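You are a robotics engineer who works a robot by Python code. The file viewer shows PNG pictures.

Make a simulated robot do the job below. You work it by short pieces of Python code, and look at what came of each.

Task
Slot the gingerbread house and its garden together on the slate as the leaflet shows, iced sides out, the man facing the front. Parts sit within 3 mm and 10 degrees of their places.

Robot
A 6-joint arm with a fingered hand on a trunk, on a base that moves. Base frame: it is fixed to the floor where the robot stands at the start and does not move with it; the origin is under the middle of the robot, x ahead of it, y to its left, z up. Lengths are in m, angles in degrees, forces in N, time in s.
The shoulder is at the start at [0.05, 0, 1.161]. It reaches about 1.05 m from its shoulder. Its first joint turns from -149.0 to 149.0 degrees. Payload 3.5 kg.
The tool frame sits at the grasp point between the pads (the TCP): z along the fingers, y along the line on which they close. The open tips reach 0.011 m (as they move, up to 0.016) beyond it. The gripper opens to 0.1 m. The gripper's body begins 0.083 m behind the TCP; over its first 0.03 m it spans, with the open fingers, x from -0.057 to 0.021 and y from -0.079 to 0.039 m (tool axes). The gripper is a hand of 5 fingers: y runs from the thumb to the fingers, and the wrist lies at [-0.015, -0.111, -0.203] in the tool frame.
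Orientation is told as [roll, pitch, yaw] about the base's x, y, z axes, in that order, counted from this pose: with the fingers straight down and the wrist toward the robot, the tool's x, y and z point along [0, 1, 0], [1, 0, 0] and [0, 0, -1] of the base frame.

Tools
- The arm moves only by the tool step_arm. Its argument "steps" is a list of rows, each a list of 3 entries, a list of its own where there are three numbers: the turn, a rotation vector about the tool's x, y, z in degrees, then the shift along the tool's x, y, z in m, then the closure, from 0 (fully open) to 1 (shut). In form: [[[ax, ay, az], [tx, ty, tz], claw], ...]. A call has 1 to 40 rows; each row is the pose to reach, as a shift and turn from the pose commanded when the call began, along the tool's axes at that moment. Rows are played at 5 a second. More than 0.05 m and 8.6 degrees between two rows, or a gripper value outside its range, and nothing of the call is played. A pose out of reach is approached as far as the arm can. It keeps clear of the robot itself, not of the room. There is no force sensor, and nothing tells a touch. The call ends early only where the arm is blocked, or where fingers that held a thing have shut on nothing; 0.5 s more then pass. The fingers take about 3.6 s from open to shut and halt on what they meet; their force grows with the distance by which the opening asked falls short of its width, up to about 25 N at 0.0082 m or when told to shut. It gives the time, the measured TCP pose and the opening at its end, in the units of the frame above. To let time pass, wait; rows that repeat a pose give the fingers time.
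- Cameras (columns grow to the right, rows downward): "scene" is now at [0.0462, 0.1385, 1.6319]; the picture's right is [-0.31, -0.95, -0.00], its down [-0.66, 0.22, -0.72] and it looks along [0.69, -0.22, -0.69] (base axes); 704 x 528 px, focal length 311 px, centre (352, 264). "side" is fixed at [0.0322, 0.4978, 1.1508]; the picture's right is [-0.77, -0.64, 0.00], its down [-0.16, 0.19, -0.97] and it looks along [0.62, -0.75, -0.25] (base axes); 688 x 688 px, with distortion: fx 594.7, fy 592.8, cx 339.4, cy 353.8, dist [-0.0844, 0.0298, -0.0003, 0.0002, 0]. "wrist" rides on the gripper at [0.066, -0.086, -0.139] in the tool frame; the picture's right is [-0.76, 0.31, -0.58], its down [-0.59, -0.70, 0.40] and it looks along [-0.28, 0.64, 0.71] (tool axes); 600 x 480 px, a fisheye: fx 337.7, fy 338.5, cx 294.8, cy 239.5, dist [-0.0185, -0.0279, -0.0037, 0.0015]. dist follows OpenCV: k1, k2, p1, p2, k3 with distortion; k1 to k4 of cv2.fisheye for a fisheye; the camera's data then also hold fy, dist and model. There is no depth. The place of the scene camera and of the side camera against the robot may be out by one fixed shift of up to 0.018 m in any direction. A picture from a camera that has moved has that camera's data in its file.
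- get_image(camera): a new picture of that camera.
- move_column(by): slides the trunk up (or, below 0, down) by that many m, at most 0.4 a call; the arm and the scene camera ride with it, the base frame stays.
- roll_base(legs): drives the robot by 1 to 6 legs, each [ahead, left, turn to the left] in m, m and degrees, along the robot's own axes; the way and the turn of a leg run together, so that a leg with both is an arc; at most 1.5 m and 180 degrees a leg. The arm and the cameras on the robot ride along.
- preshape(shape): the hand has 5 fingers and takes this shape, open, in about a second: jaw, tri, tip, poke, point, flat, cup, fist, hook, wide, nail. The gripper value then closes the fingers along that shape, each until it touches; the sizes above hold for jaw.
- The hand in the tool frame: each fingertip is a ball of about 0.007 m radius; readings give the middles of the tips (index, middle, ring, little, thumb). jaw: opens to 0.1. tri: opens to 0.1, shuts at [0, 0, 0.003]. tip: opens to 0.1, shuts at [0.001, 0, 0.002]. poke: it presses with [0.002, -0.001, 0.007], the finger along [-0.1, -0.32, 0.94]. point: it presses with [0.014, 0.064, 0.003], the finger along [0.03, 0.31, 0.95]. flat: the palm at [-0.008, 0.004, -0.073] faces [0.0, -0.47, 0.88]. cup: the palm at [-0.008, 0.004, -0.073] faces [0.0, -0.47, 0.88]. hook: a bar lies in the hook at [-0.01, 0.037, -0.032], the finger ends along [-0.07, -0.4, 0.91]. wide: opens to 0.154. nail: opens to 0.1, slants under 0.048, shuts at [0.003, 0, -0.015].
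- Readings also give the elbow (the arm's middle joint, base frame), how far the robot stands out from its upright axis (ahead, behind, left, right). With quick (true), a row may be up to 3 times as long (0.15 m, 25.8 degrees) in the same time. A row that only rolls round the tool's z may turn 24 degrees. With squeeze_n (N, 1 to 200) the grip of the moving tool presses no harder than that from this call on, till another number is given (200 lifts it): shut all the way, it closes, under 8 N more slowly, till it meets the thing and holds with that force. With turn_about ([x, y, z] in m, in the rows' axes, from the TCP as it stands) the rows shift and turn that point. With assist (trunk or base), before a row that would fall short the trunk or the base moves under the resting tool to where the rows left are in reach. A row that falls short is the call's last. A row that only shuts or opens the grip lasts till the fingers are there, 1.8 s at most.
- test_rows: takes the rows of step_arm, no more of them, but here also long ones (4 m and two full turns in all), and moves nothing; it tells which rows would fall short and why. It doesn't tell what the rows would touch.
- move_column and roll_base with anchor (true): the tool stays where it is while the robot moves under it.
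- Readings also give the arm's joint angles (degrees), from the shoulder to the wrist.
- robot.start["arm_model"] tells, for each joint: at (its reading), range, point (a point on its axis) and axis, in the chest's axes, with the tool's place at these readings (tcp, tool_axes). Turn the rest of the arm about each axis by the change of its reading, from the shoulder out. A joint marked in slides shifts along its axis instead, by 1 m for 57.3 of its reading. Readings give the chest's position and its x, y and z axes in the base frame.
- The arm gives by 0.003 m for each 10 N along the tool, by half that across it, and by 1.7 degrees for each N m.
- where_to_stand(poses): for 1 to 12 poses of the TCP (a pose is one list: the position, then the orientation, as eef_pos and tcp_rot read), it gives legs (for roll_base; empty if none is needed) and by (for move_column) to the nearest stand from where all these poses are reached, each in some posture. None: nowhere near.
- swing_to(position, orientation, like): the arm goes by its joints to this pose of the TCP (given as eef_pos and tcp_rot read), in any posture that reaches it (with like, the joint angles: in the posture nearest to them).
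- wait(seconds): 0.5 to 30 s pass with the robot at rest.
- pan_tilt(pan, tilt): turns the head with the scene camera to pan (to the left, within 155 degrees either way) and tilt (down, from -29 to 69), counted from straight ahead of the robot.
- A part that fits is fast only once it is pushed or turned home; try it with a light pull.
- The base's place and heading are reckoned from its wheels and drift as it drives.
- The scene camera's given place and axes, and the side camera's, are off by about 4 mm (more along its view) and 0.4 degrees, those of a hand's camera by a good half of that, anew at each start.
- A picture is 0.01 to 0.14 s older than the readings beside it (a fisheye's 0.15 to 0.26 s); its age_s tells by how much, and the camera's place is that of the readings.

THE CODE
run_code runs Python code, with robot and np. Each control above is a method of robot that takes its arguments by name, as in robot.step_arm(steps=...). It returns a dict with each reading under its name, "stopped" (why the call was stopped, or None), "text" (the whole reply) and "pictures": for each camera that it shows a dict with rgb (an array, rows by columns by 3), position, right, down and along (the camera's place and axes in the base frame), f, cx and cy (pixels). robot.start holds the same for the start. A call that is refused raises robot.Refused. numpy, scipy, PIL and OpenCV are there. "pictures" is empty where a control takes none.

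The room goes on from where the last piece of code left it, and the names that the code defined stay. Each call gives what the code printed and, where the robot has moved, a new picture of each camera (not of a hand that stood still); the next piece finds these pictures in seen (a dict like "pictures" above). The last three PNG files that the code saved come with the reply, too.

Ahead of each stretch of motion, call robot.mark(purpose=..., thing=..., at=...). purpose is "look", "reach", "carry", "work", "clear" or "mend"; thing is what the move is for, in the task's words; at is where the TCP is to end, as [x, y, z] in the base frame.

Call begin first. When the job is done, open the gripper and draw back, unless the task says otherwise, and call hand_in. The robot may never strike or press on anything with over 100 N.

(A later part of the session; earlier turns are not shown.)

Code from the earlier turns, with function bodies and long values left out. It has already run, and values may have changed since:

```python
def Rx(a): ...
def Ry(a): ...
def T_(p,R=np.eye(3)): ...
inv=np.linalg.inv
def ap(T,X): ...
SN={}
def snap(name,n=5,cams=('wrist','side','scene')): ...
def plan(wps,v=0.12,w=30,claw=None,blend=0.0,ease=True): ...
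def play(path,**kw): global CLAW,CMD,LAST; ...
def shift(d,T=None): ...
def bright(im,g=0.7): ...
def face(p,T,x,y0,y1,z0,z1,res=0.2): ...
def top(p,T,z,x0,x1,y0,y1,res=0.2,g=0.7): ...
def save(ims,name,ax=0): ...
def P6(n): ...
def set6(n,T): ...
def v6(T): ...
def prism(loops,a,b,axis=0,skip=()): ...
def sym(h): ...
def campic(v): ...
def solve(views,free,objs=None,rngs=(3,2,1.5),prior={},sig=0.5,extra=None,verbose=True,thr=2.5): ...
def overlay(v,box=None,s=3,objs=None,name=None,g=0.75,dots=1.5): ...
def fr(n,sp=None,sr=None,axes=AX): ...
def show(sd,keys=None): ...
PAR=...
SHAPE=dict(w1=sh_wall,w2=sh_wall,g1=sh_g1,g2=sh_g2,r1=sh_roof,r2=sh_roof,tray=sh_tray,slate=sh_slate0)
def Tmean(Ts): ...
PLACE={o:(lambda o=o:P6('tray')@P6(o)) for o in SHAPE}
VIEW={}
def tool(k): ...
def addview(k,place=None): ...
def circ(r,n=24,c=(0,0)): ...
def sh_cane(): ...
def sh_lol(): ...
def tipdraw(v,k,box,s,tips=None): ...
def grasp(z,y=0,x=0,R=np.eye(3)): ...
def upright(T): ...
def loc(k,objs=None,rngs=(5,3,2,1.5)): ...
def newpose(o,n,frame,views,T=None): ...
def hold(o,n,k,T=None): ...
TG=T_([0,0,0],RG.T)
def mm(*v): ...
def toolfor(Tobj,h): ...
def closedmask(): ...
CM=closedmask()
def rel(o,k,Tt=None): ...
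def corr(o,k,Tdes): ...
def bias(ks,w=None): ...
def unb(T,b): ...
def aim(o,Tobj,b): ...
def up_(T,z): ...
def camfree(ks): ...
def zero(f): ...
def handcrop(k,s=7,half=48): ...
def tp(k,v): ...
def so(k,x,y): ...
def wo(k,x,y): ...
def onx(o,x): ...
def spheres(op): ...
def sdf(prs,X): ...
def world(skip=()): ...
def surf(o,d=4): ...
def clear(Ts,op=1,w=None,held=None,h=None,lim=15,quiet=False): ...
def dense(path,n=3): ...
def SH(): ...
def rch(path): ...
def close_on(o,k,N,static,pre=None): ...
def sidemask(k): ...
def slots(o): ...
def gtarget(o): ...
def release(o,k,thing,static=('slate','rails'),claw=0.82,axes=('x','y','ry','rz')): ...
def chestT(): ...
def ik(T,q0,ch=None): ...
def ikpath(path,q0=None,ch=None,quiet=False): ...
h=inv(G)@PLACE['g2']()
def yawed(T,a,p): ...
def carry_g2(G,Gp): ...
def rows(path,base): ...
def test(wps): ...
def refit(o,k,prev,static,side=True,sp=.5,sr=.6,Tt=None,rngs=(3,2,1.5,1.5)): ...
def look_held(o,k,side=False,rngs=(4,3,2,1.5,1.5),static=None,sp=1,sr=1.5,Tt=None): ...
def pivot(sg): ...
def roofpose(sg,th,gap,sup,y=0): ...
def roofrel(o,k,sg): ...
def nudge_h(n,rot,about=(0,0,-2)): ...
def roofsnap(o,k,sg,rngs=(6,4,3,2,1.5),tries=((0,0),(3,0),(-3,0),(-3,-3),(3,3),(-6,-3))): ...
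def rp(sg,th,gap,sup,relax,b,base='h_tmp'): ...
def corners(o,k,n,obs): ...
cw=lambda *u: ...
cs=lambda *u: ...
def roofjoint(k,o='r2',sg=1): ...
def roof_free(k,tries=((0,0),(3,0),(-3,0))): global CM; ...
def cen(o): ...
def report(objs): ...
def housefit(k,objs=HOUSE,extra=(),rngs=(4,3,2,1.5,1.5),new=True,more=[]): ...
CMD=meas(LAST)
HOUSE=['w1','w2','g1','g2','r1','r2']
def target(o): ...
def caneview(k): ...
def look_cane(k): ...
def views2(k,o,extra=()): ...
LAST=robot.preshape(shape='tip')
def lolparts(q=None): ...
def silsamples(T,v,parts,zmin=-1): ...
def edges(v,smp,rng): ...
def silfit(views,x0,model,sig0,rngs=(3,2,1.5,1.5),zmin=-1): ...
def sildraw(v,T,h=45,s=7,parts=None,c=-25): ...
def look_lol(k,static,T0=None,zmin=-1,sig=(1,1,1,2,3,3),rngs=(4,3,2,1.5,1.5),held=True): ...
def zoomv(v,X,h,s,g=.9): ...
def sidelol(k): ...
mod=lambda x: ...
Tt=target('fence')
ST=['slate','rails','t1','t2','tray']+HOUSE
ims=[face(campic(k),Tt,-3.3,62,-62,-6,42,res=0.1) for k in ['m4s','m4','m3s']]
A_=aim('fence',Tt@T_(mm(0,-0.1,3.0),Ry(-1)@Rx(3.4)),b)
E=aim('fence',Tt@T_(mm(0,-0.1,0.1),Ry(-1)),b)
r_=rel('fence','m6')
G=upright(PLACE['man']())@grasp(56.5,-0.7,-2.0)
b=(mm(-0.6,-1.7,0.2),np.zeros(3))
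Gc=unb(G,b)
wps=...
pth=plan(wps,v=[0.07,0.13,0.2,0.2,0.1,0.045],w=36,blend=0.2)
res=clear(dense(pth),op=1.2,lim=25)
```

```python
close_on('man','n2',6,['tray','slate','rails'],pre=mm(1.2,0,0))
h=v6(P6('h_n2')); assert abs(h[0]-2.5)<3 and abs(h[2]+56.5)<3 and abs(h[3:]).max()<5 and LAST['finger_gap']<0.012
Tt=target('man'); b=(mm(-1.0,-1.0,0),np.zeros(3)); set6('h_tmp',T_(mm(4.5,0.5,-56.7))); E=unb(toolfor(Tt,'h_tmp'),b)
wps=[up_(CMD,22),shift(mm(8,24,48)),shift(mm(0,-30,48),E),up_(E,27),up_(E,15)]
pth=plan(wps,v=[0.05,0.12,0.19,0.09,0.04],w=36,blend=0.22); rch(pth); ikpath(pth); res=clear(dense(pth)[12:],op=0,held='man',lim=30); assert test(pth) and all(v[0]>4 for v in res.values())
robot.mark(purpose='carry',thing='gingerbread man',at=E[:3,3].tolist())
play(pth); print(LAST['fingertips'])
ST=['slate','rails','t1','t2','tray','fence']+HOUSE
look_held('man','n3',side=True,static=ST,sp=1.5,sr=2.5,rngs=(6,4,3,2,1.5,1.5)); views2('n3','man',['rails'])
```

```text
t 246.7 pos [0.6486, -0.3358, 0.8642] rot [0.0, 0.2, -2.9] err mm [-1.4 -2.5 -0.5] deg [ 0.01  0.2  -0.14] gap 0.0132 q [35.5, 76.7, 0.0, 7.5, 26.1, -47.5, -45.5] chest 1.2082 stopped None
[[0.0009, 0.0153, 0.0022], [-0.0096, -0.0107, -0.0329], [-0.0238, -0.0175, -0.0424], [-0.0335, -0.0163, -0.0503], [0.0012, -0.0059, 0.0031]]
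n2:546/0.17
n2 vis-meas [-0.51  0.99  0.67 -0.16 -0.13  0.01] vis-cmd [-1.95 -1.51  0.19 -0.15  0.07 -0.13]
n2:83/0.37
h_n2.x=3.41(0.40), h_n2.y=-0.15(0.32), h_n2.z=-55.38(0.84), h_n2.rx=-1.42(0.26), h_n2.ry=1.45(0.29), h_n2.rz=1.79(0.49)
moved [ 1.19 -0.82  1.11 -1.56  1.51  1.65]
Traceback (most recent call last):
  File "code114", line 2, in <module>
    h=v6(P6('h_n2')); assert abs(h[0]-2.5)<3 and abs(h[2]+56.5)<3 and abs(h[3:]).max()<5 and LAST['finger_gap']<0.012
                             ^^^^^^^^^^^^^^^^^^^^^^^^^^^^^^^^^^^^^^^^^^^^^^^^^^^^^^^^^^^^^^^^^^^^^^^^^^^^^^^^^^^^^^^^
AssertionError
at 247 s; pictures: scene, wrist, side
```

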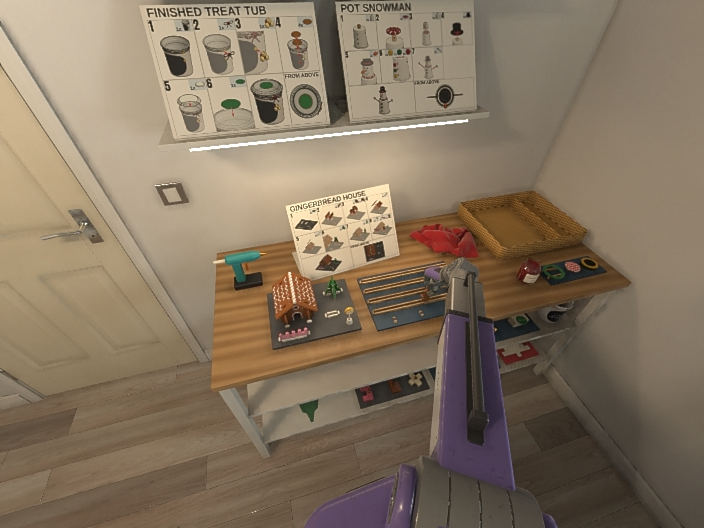

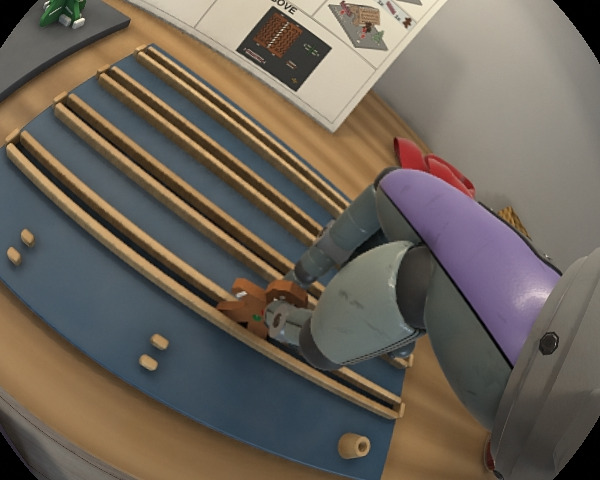

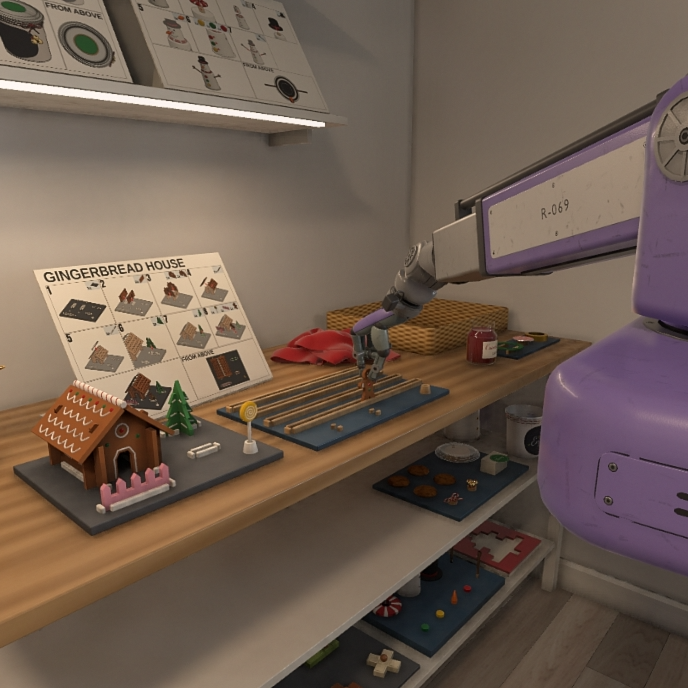

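```python
r=robot.get_image(camera='wrist'); print(r['text'][:500])
snap('n2b'); addview('n2b'); VIEW['n2b']['mask']=CM; loc('n2b',objs=['tray','slate','rails'])
X=ap(PLACE['man'](),mm(0,0,50))
save([np.concatenate([zoomv('n2',X,50,6),zoomv('n2b',X,50,6)],1),bright(np.concatenate([zoomv('n2s',X,30,10),zoomv('n2bs',X,30,10)],1),.7)],'b.png')
```

```text
taken
n2b:546/0.17
n2b vis-meas [-0.5   0.98  0.67 -0.15 -0.13  0.01] vis-cmd [-1.95 -1.52  0.2  -0.14  0.07 -0.13]
n2 [230 254]
n2b [230 254]
n2s [338 346]
n2bs [338 346]
at 247 s; pictures: b.png
```

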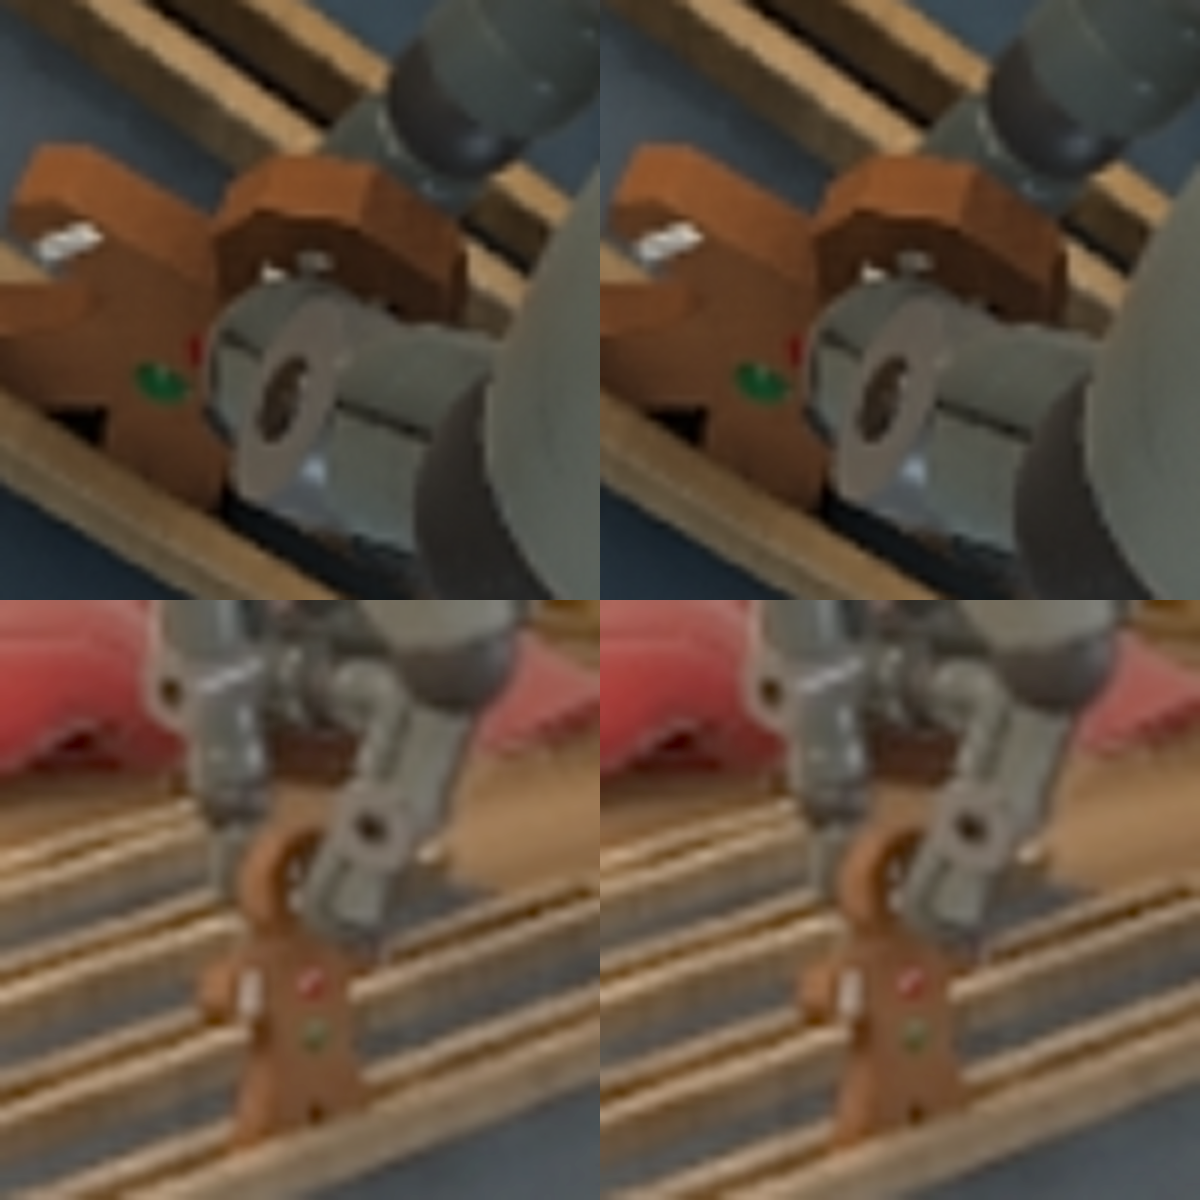

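```python
play([(CMD,1.0)]*3,squeeze_n=6); tp_=np.array(LAST['fingertips'])*1000; print(tp_[[0,4]])
assert tp_[0,1]-tp_[4,1]<19.8
Tt=target('man'); b=(mm(-1.0,-1.0,0),np.zeros(3)); set6('h_tmp',T_(mm(4.8,0.5,-56.7))); set6('h_n2',P6('h_tmp')); E=unb(toolfor(Tt,'h_tmp'),b)
wps=[up_(CMD,22),shift(mm(8,24,48)),shift(mm(0,-30,48),E),up_(E,27),up_(E,15)]
pth=plan(wps,v=[0.05,0.12,0.19,0.09,0.04],w=36,blend=0.22); rch(pth); ikpath(pth); res=clear(dense(pth)[12:],op=0,held='man',lim=30); assert test(pth) and all(v[0]>4 for v in res.values())
robot.mark(purpose='carry',thing='gingerbread man',at=E[:3,3].tolist())
play(pth); print(LAST['fingertips'])
ST=['slate','rails','t1','t2','tray','fence']+HOUSE
look_held('man','n3',side=True,static=ST,sp=1.5,sr=2.5,rngs=(6,4,3,2,1.5,1.5)); views2('n3','man',['rails'])
```

```text
t 247.8 pos [0.6486, -0.3359, 0.8642] rot [0.0, 0.2, -2.9] err mm [-1.4 -2.6 -0.5] deg [ 0.01  0.2  -0.14] gap 0.0121 q [35.5, 76.7, 0.0, 7.5, 26.1, -47.5, -45.5] chest 1.2082 stopped None
[[ 0.4 14.5  3.4]
 [ 1.8 -3.7  2.4]]
L 0.537 0.61 j5 40.0 49.6 n 16
end q [  0.3  76.9   3.6  -2.2 -39.9   3.6] margin [111.8  38.9   3.3 138.1  65.4 127. ] maxstep 5.7
clear 36 {'man/r1': (23.1, 35), 'man/slate': (15.0, 35), 'man/rails': (6.3, 35), 'man/table': (25.6, 35)}
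every row is in reach
t 251.4 pos [0.6912, 0.004, 0.8825] rot [-0.1, 0.2, -2.9] err mm [-1.5 -2.5  0.2] deg [-0.09  0.2  -0.17] gap 0.0112 q [0.6, 76.9, 0.0, 3.6, -2.1, -40.1, 3.3] chest 1.2094 stopped None
[[0.0004, 0.0145, 0.0034], [-0.0084, -0.0149, -0.0482], [-0.0229, -0.0186, -0.0549], [-0.032, -0.0166, -0.0615], [0.0018, -0.0037, 0.0024]]
n3:1302/0.31
n3 vis-meas [0.62 0.01 2.52 0.06 0.03 0.21] vis-cmd [-0.89 -2.46  2.71 -0.03  0.24  0.04]
n3:88/0.49 n3s:38/0.43
h_n3.x=3.08(0.24), h_n3.y=0.38(0.23), h_n3.z=-57.42(0.44), h_n3.rx=-0.06(0.27), h_n3.ry=3.51(0.29), h_n3.rz=-0.29(0.48)
rel [-1.78 -1.61 16.98 -0.11  3.75 -0.25]
at 251 s; pictures: scene, wrist, side, a.png, b.png
```

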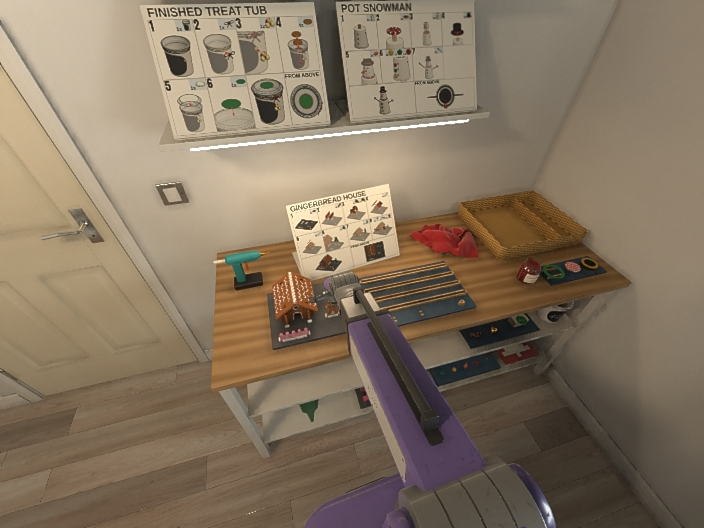

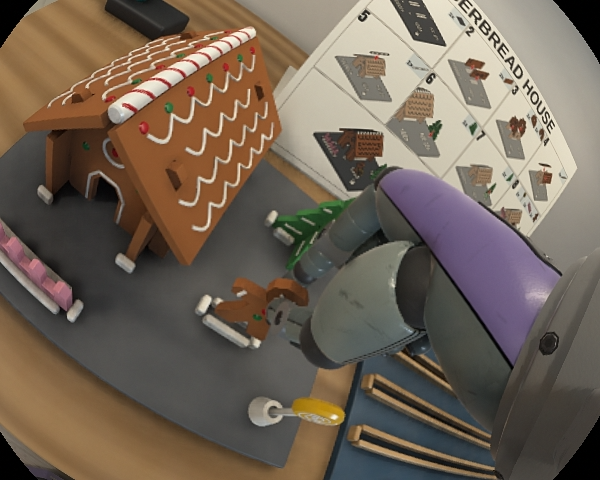

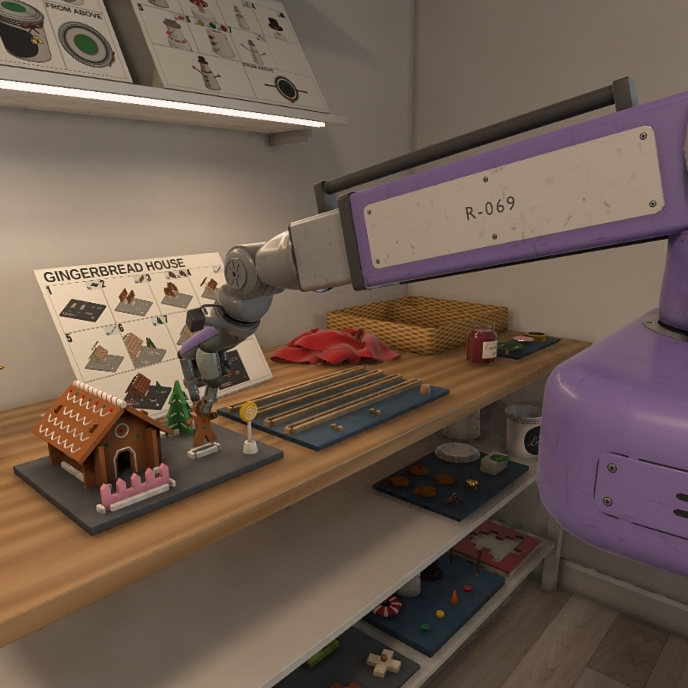

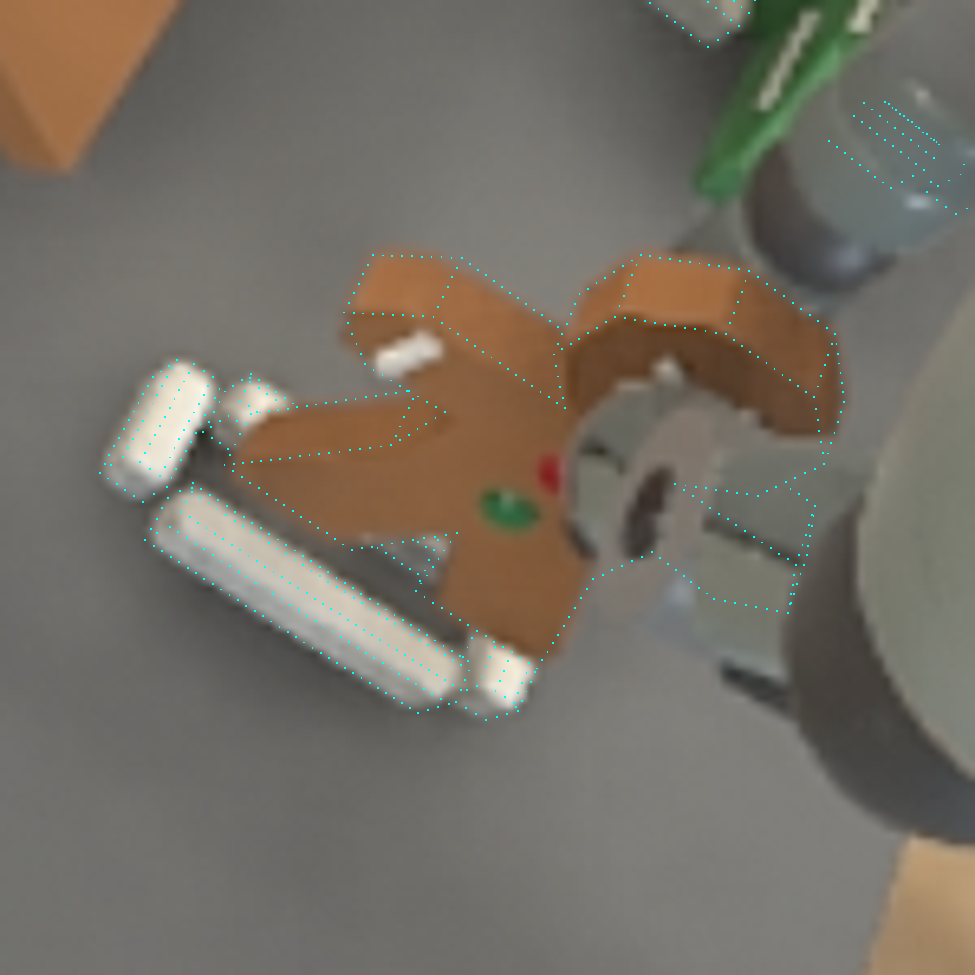

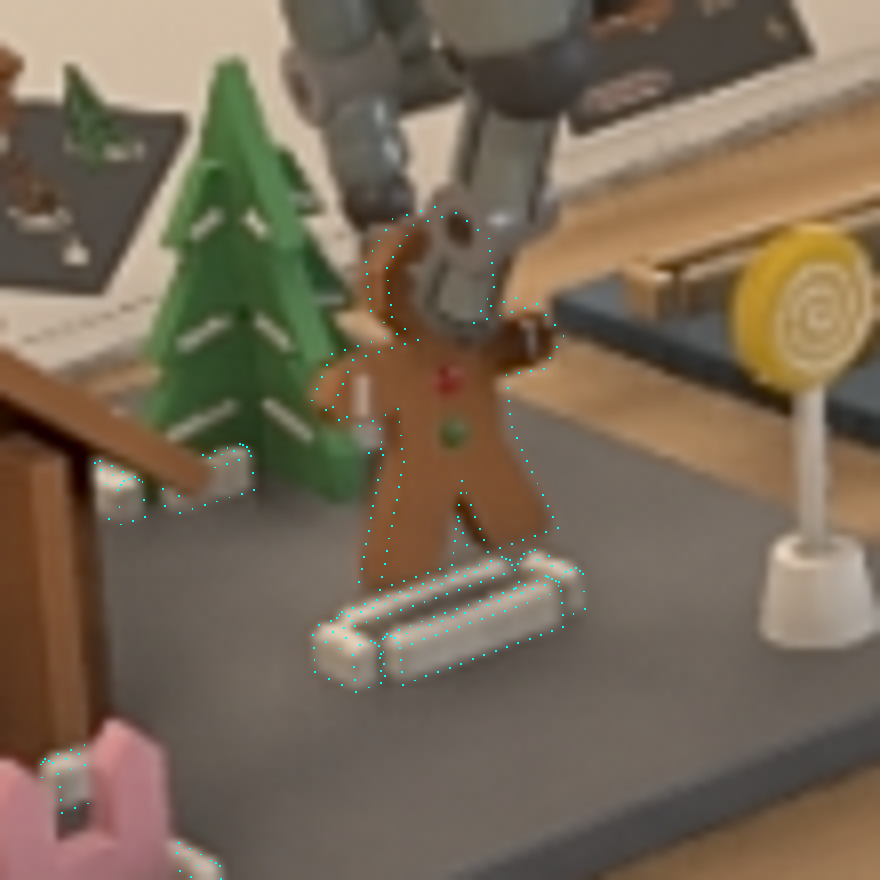

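```python
ims=[top(campic(k),Tt,7,-15,15,30,-30,res=0.1) for k in ['h1','j3','j4','i4','k3','k6']]
save([np.concatenate(ims[i:i+2],1) for i in (0,2,4)],'a.png')
Tn=VIEW['n3']['objs']['man']()
save([face(campic(k),Tn,-3.3,32,-32,-8,70,res=0.1) for k in ['n3','n3s']],'b.png',1)
```

```text
at 251 s; pictures: a.png, b.png
```

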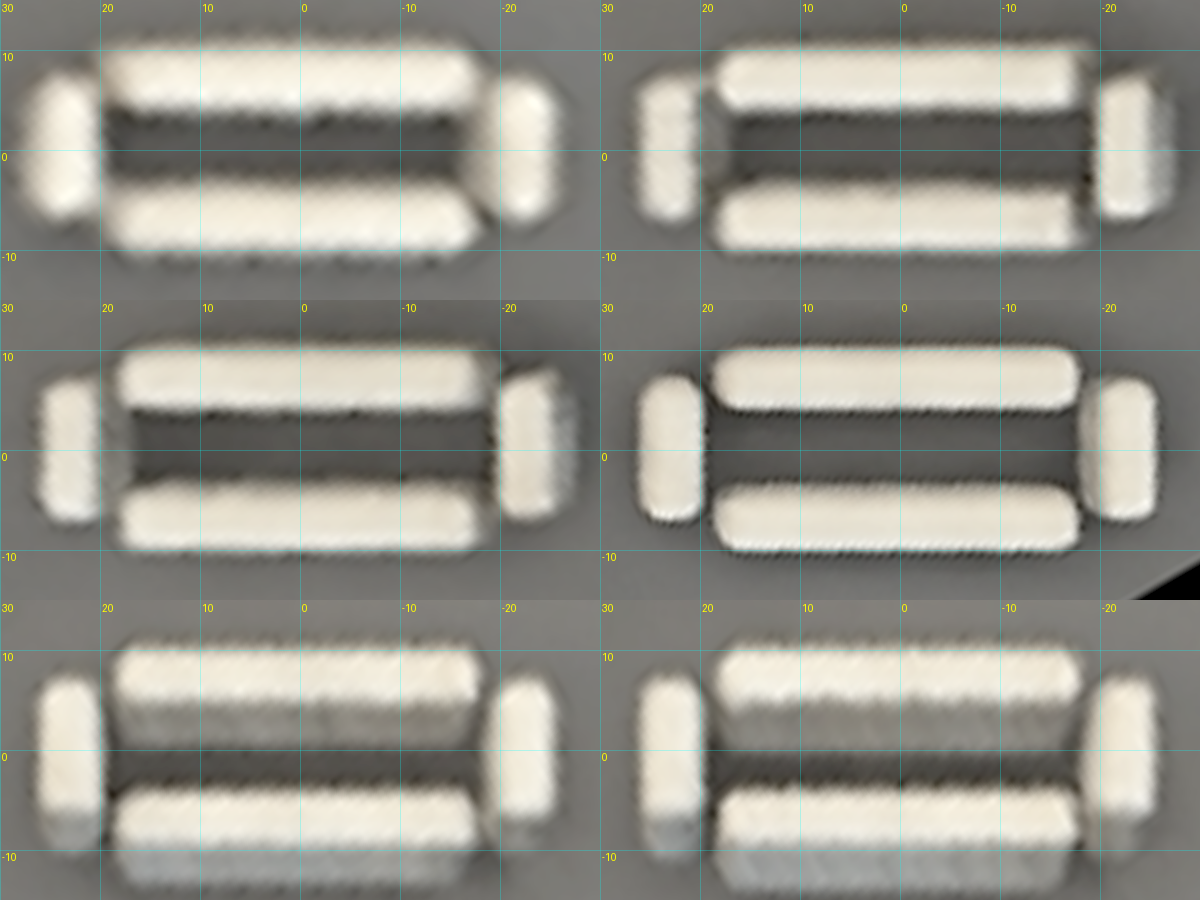

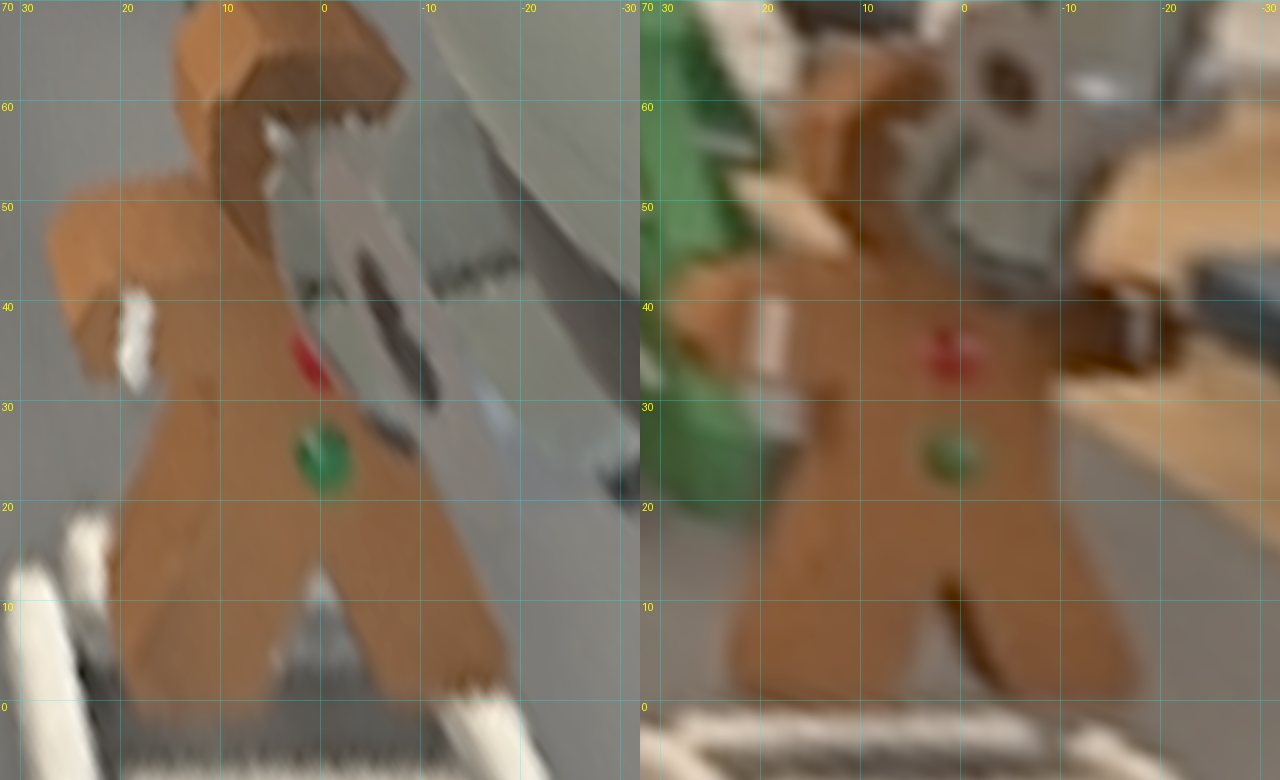

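```python
PAR['mx']+=0.2; PAR['my']+=0.3; Tt=target('man')
PAR.update(m_cz=14,m_fi=6,m_fo=18,m_ky=19,m_kz=4,m_hy=10,m_hz=22,m_az=32,m_a1=23,m_a2=24.5,m_a2z=37,m_a3=21.5,m_a3z=41.5,m_ny=5.5,m_nz=44)
def sh_man():
    p=PAR; R=p['mR']; c=p['mC']; k=R*np.tan(np.pi/8)
    return [prism([sym([(0,p['m_cz']),(p['m_fi'],0),(p['m_fo'],0),(p['m_ky'],p['m_kz']),(p['m_hy'],p['m_hz']),(p['m_hy'],p['m_az']),(p['m_a1'],p['m_az']),(p['m_a2'],p['m_a2z']),(p['m_a3'],p['m_a3z']),(p['m_ny'],p['m_nz']),(R,c-k),(R,c+k),(k,c+R)])],-p['mt']/2,p['mt']/2)]
SHAPE['man']=sh_man
f={k:1. for k in PAR if k.startswith('m_')}; f.update(mR=.5,mC=.5); f.update(fr('man',1,1,['x','y','rz'])); f.update(fr('h_n3',1.5,2.5))
set6('h_n3s',P6('h_n3')); VIEW['n3s']['objs']=dict(VIEW['n3s']['objs']); VIEW['n3s']['objs']['man']=lambda:tool('n3')@TG@P6('h_n3s'); f.update(fr('h_n3s',1.5,2,['y','z','rx']))
print(fr('man',1,1,['x']))
sd=solve(['n1','j1','k1','c1','a3','m1s','j6s','n3','n3s'],f,objs=['man'],rngs=(3,2,1.5,1.5)); show(sd)
print(rel('man','n3'),rel('man','n3s')); views2('n3','man',['rails'])
```

```text
{'man.x': 1}
n1:94/0.24 j1:129/0.24 k1:129/0.23 c1:164/0.24 a3:102/0.26 m1s:23/0.23 j6s:23/0.31 n3:86/0.22 n3s:35/0.18
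m_cz=14.92(0.46), m_fi=6.83(0.32), m_fo=17.92(0.84), m_ky=19.43(0.10), m_kz=4.19(0.32), m_hy=10.76(0.13), m_hz=22.94(0.42), m_az=33.09(0.13), m_a1=23.06(0.43), m_a2=24.83(0.07), m_a2z=37.35(0.25), m_a3=22.05(0.08), m_a3z=42.46(0.13), m_ny=4.91(0.41), m_nz=44.70(0.16), mR=10.95(0.05), mC=53.92(0.10), man.x=69.51(0.03), man.y=-209.50(0.03), man.rz=-0.21(0.09), h_n3.x=2.47(0.39), h_n3.y=0.54(0.31), h_n3.z=-57.10(0.88), h_n3.rx=-0.37(0.29), h_n3.ry=3.88(0.29), h_n3.rz=0.96(0.44), h_n3s.y=0.97(0.28), h_n3s.z=-58.85(0.27), h_n3s.rx=-0.92(0.74)
[-2.58 -1.76 17.29 -0.4   4.12  1.  ] [-1.99 -1.33 15.55 -0.96  3.75 -0.25]
at 251 s; pictures: a.png, b.png
```

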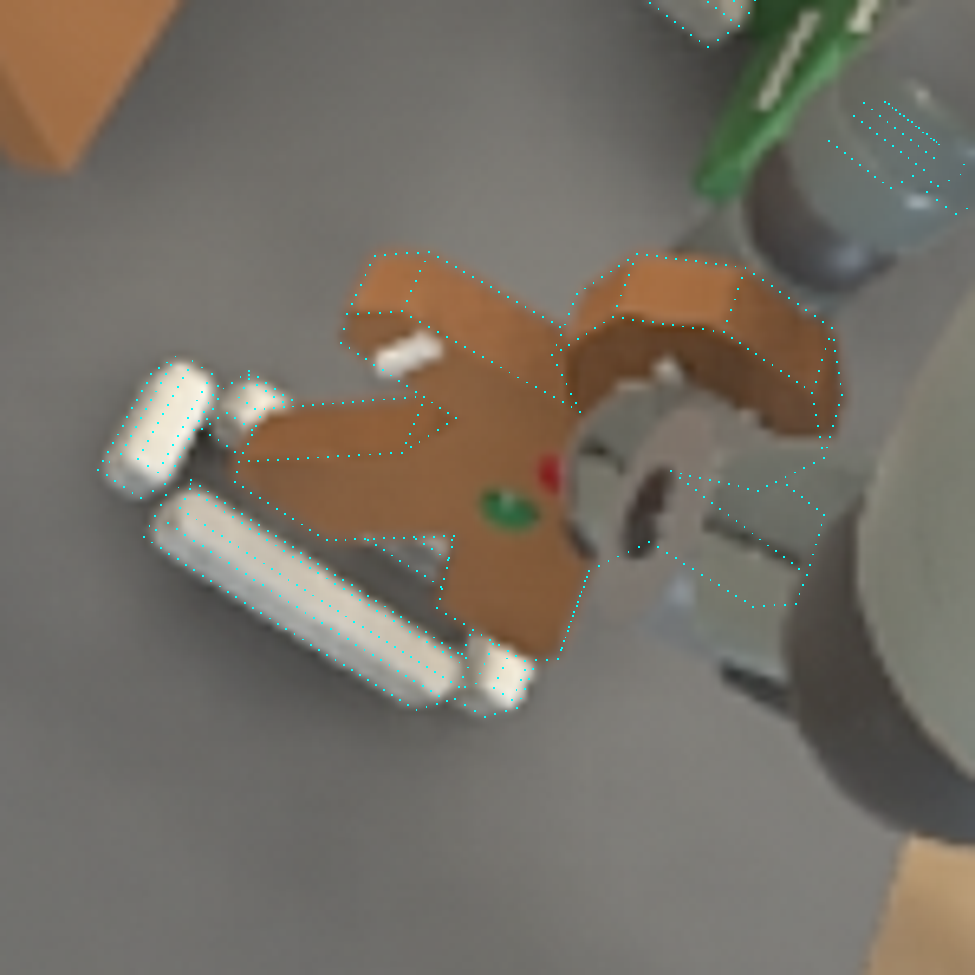

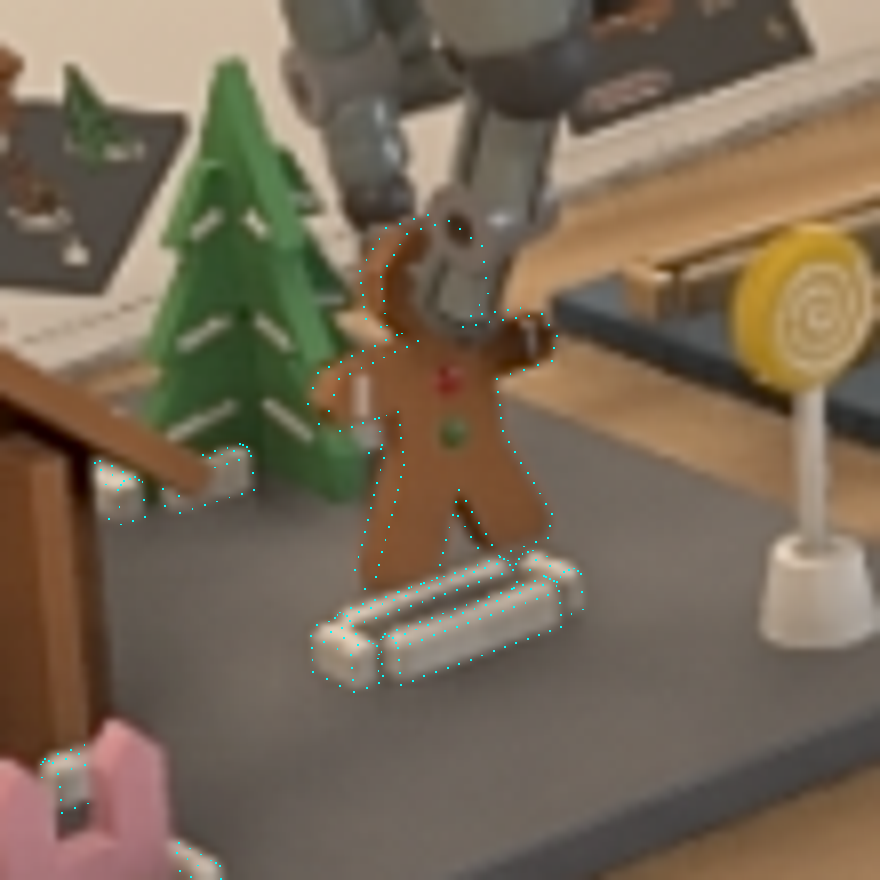

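```python
b=(mm(-0.9,-1.85,0.7),bias(['n3'])[1]); E=aim('man',Tt,b)
pth=plan([up_(E,11.5),up_(E,0.2)],v=[0.008,0.012],w=6,blend=0.08); rch(pth); res=clear([E],op=1.2,lim=30); assert test(pth) and res.get('lol',[99])[0]>10
play(pth); print(LAST['fingertips'])
look_held('man','n4',side=True,static=ST,sp=1,sr=2); views2('n4','man',['rails'])
```

```text
L 0.531 0.541 j5 32.9 39.1 n 10
clear 1 {'lol': (24.1, 'r2.0', 0)}
every row is in reach
t 254.0 pos [0.69, 0.0064, 0.868] rot [0.7, -4.1, -4.0] err mm [-1.3 -0.9  1.1] deg [ 0.22 -0.01 -0.22] gap 0.0112 q [0.4, 74.0, 0.0, 3.0, -3.4, -33.0, 5.9] chest 1.2094 stopped None
[[0.0004, 0.0145, 0.0034], [-0.0084, -0.0149, -0.0482], [-0.0229, -0.0186, -0.0549], [-0.032, -0.0166, -0.0615], [0.0018, -0.0037, 0.0024]]
n4:1339/0.31
n4 vis-meas [ 0.53 -0.64 -1.33 -0.09  0.14  0.16] vis-cmd [-0.74 -1.58 -0.24  0.13  0.14 -0.07]
n4:71/0.29 n4s:28/0.16
h_n4.x=2.06(0.32), h_n4.y=0.63(0.28), h_n4.z=-55.73(0.37), h_n4.rx=-0.97(0.35), h_n4.ry=3.65(0.36), h_n4.rz=0.47(0.61)
rel [-0.26  0.52  0.61 -0.4  -0.32 -0.6 ]
at 254 s; pictures: scene, wrist, side, a.png, b.png
```

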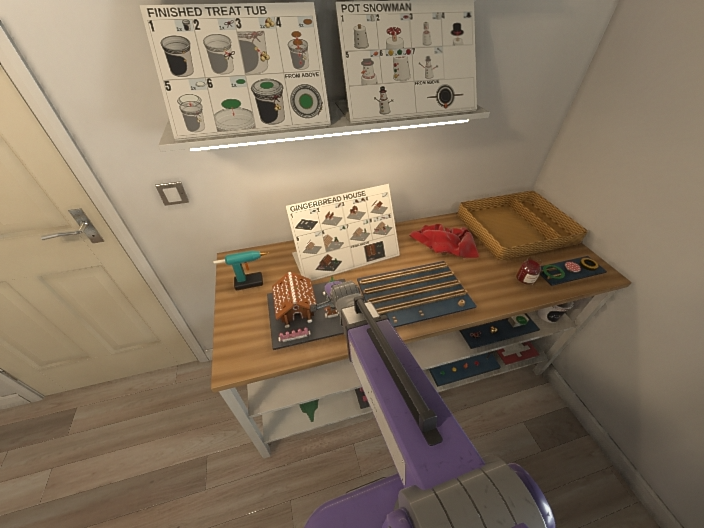

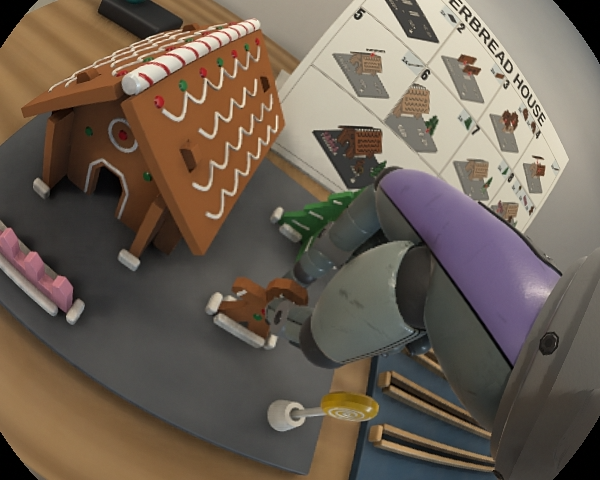

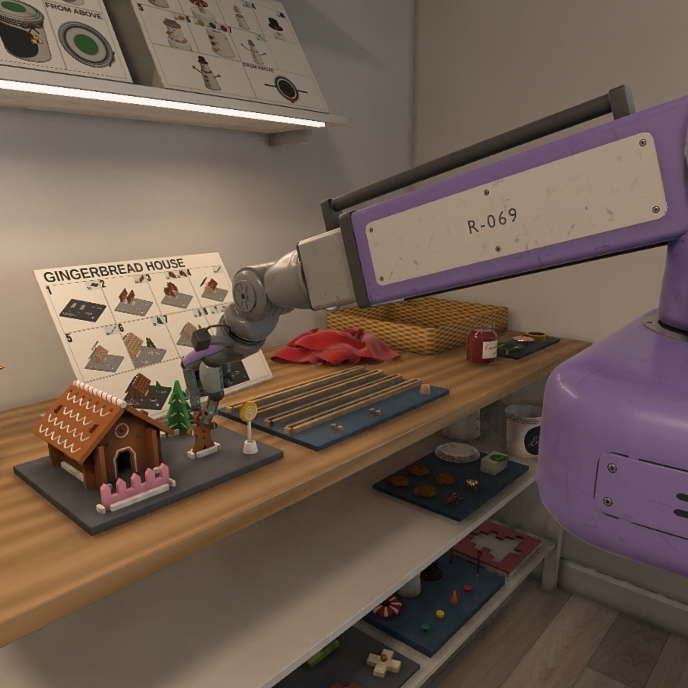

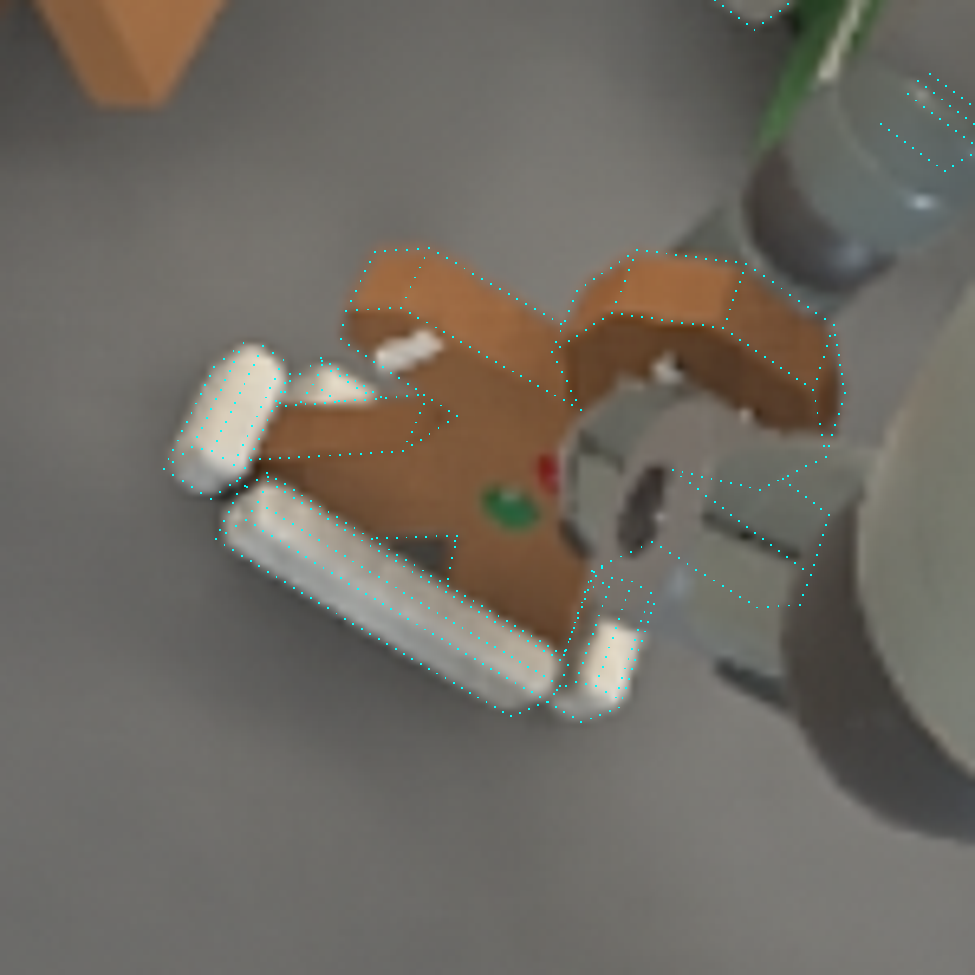

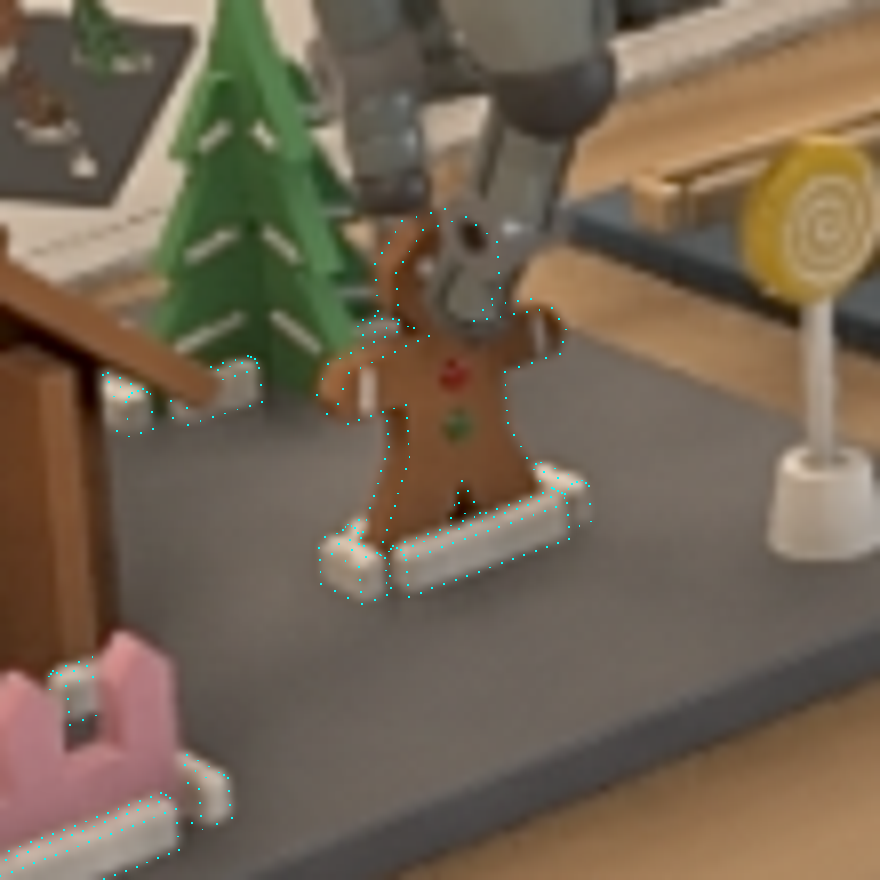

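```python
release('man','n5','gingerbread man',static=ST,claw=0.75,axes=('x','y','z','rx','ry','rz'))
print((ap(inv(PLACE['man']())@tool('n5'),SN['n5']['tips'])*1000).round(1)); views2('n5','man',['rails'])
```

```text
t 255.7 pos [0.6901, 0.0066, 0.8681] rot [0.7, -4.1, -4.0] err mm [-1.2 -0.7  1.2] deg [ 0.22 -0.01 -0.22] gap 0.0287 q [0.3, 74.0, 0.0, 3.0, -3.4, -33.0, 5.9] chest 1.2094 stopped None
[[0.0001, 0.0196, 0.0042], [-0.0068, -0.0125, -0.0353], [-0.0236, -0.0168, -0.041], [-0.033, -0.0162, -0.0494], [0.0002, -0.0204, 0.0033]]
n5:1294/0.30
n5 vis-meas [ 1.03 -0.3  -1.22 -0.08  0.12  0.16] vis-cmd [-0.14 -1.04 -0.04  0.15  0.12 -0.07]
n5:103/0.28 n5s:26/0.19
placed [-0.04  0.46 -0.12  0.08 -0.07 -1.2 ]
[[ 14.3  -0.3  53.5]
 [-20.4  -7.7  90.7]
 [-25.  -24.5  95.9]
 [-25.  -34.  104.3]
 [-25.6  -0.3  51.7]]
at 256 s; pictures: scene, wrist, side, a.png, b.png
```

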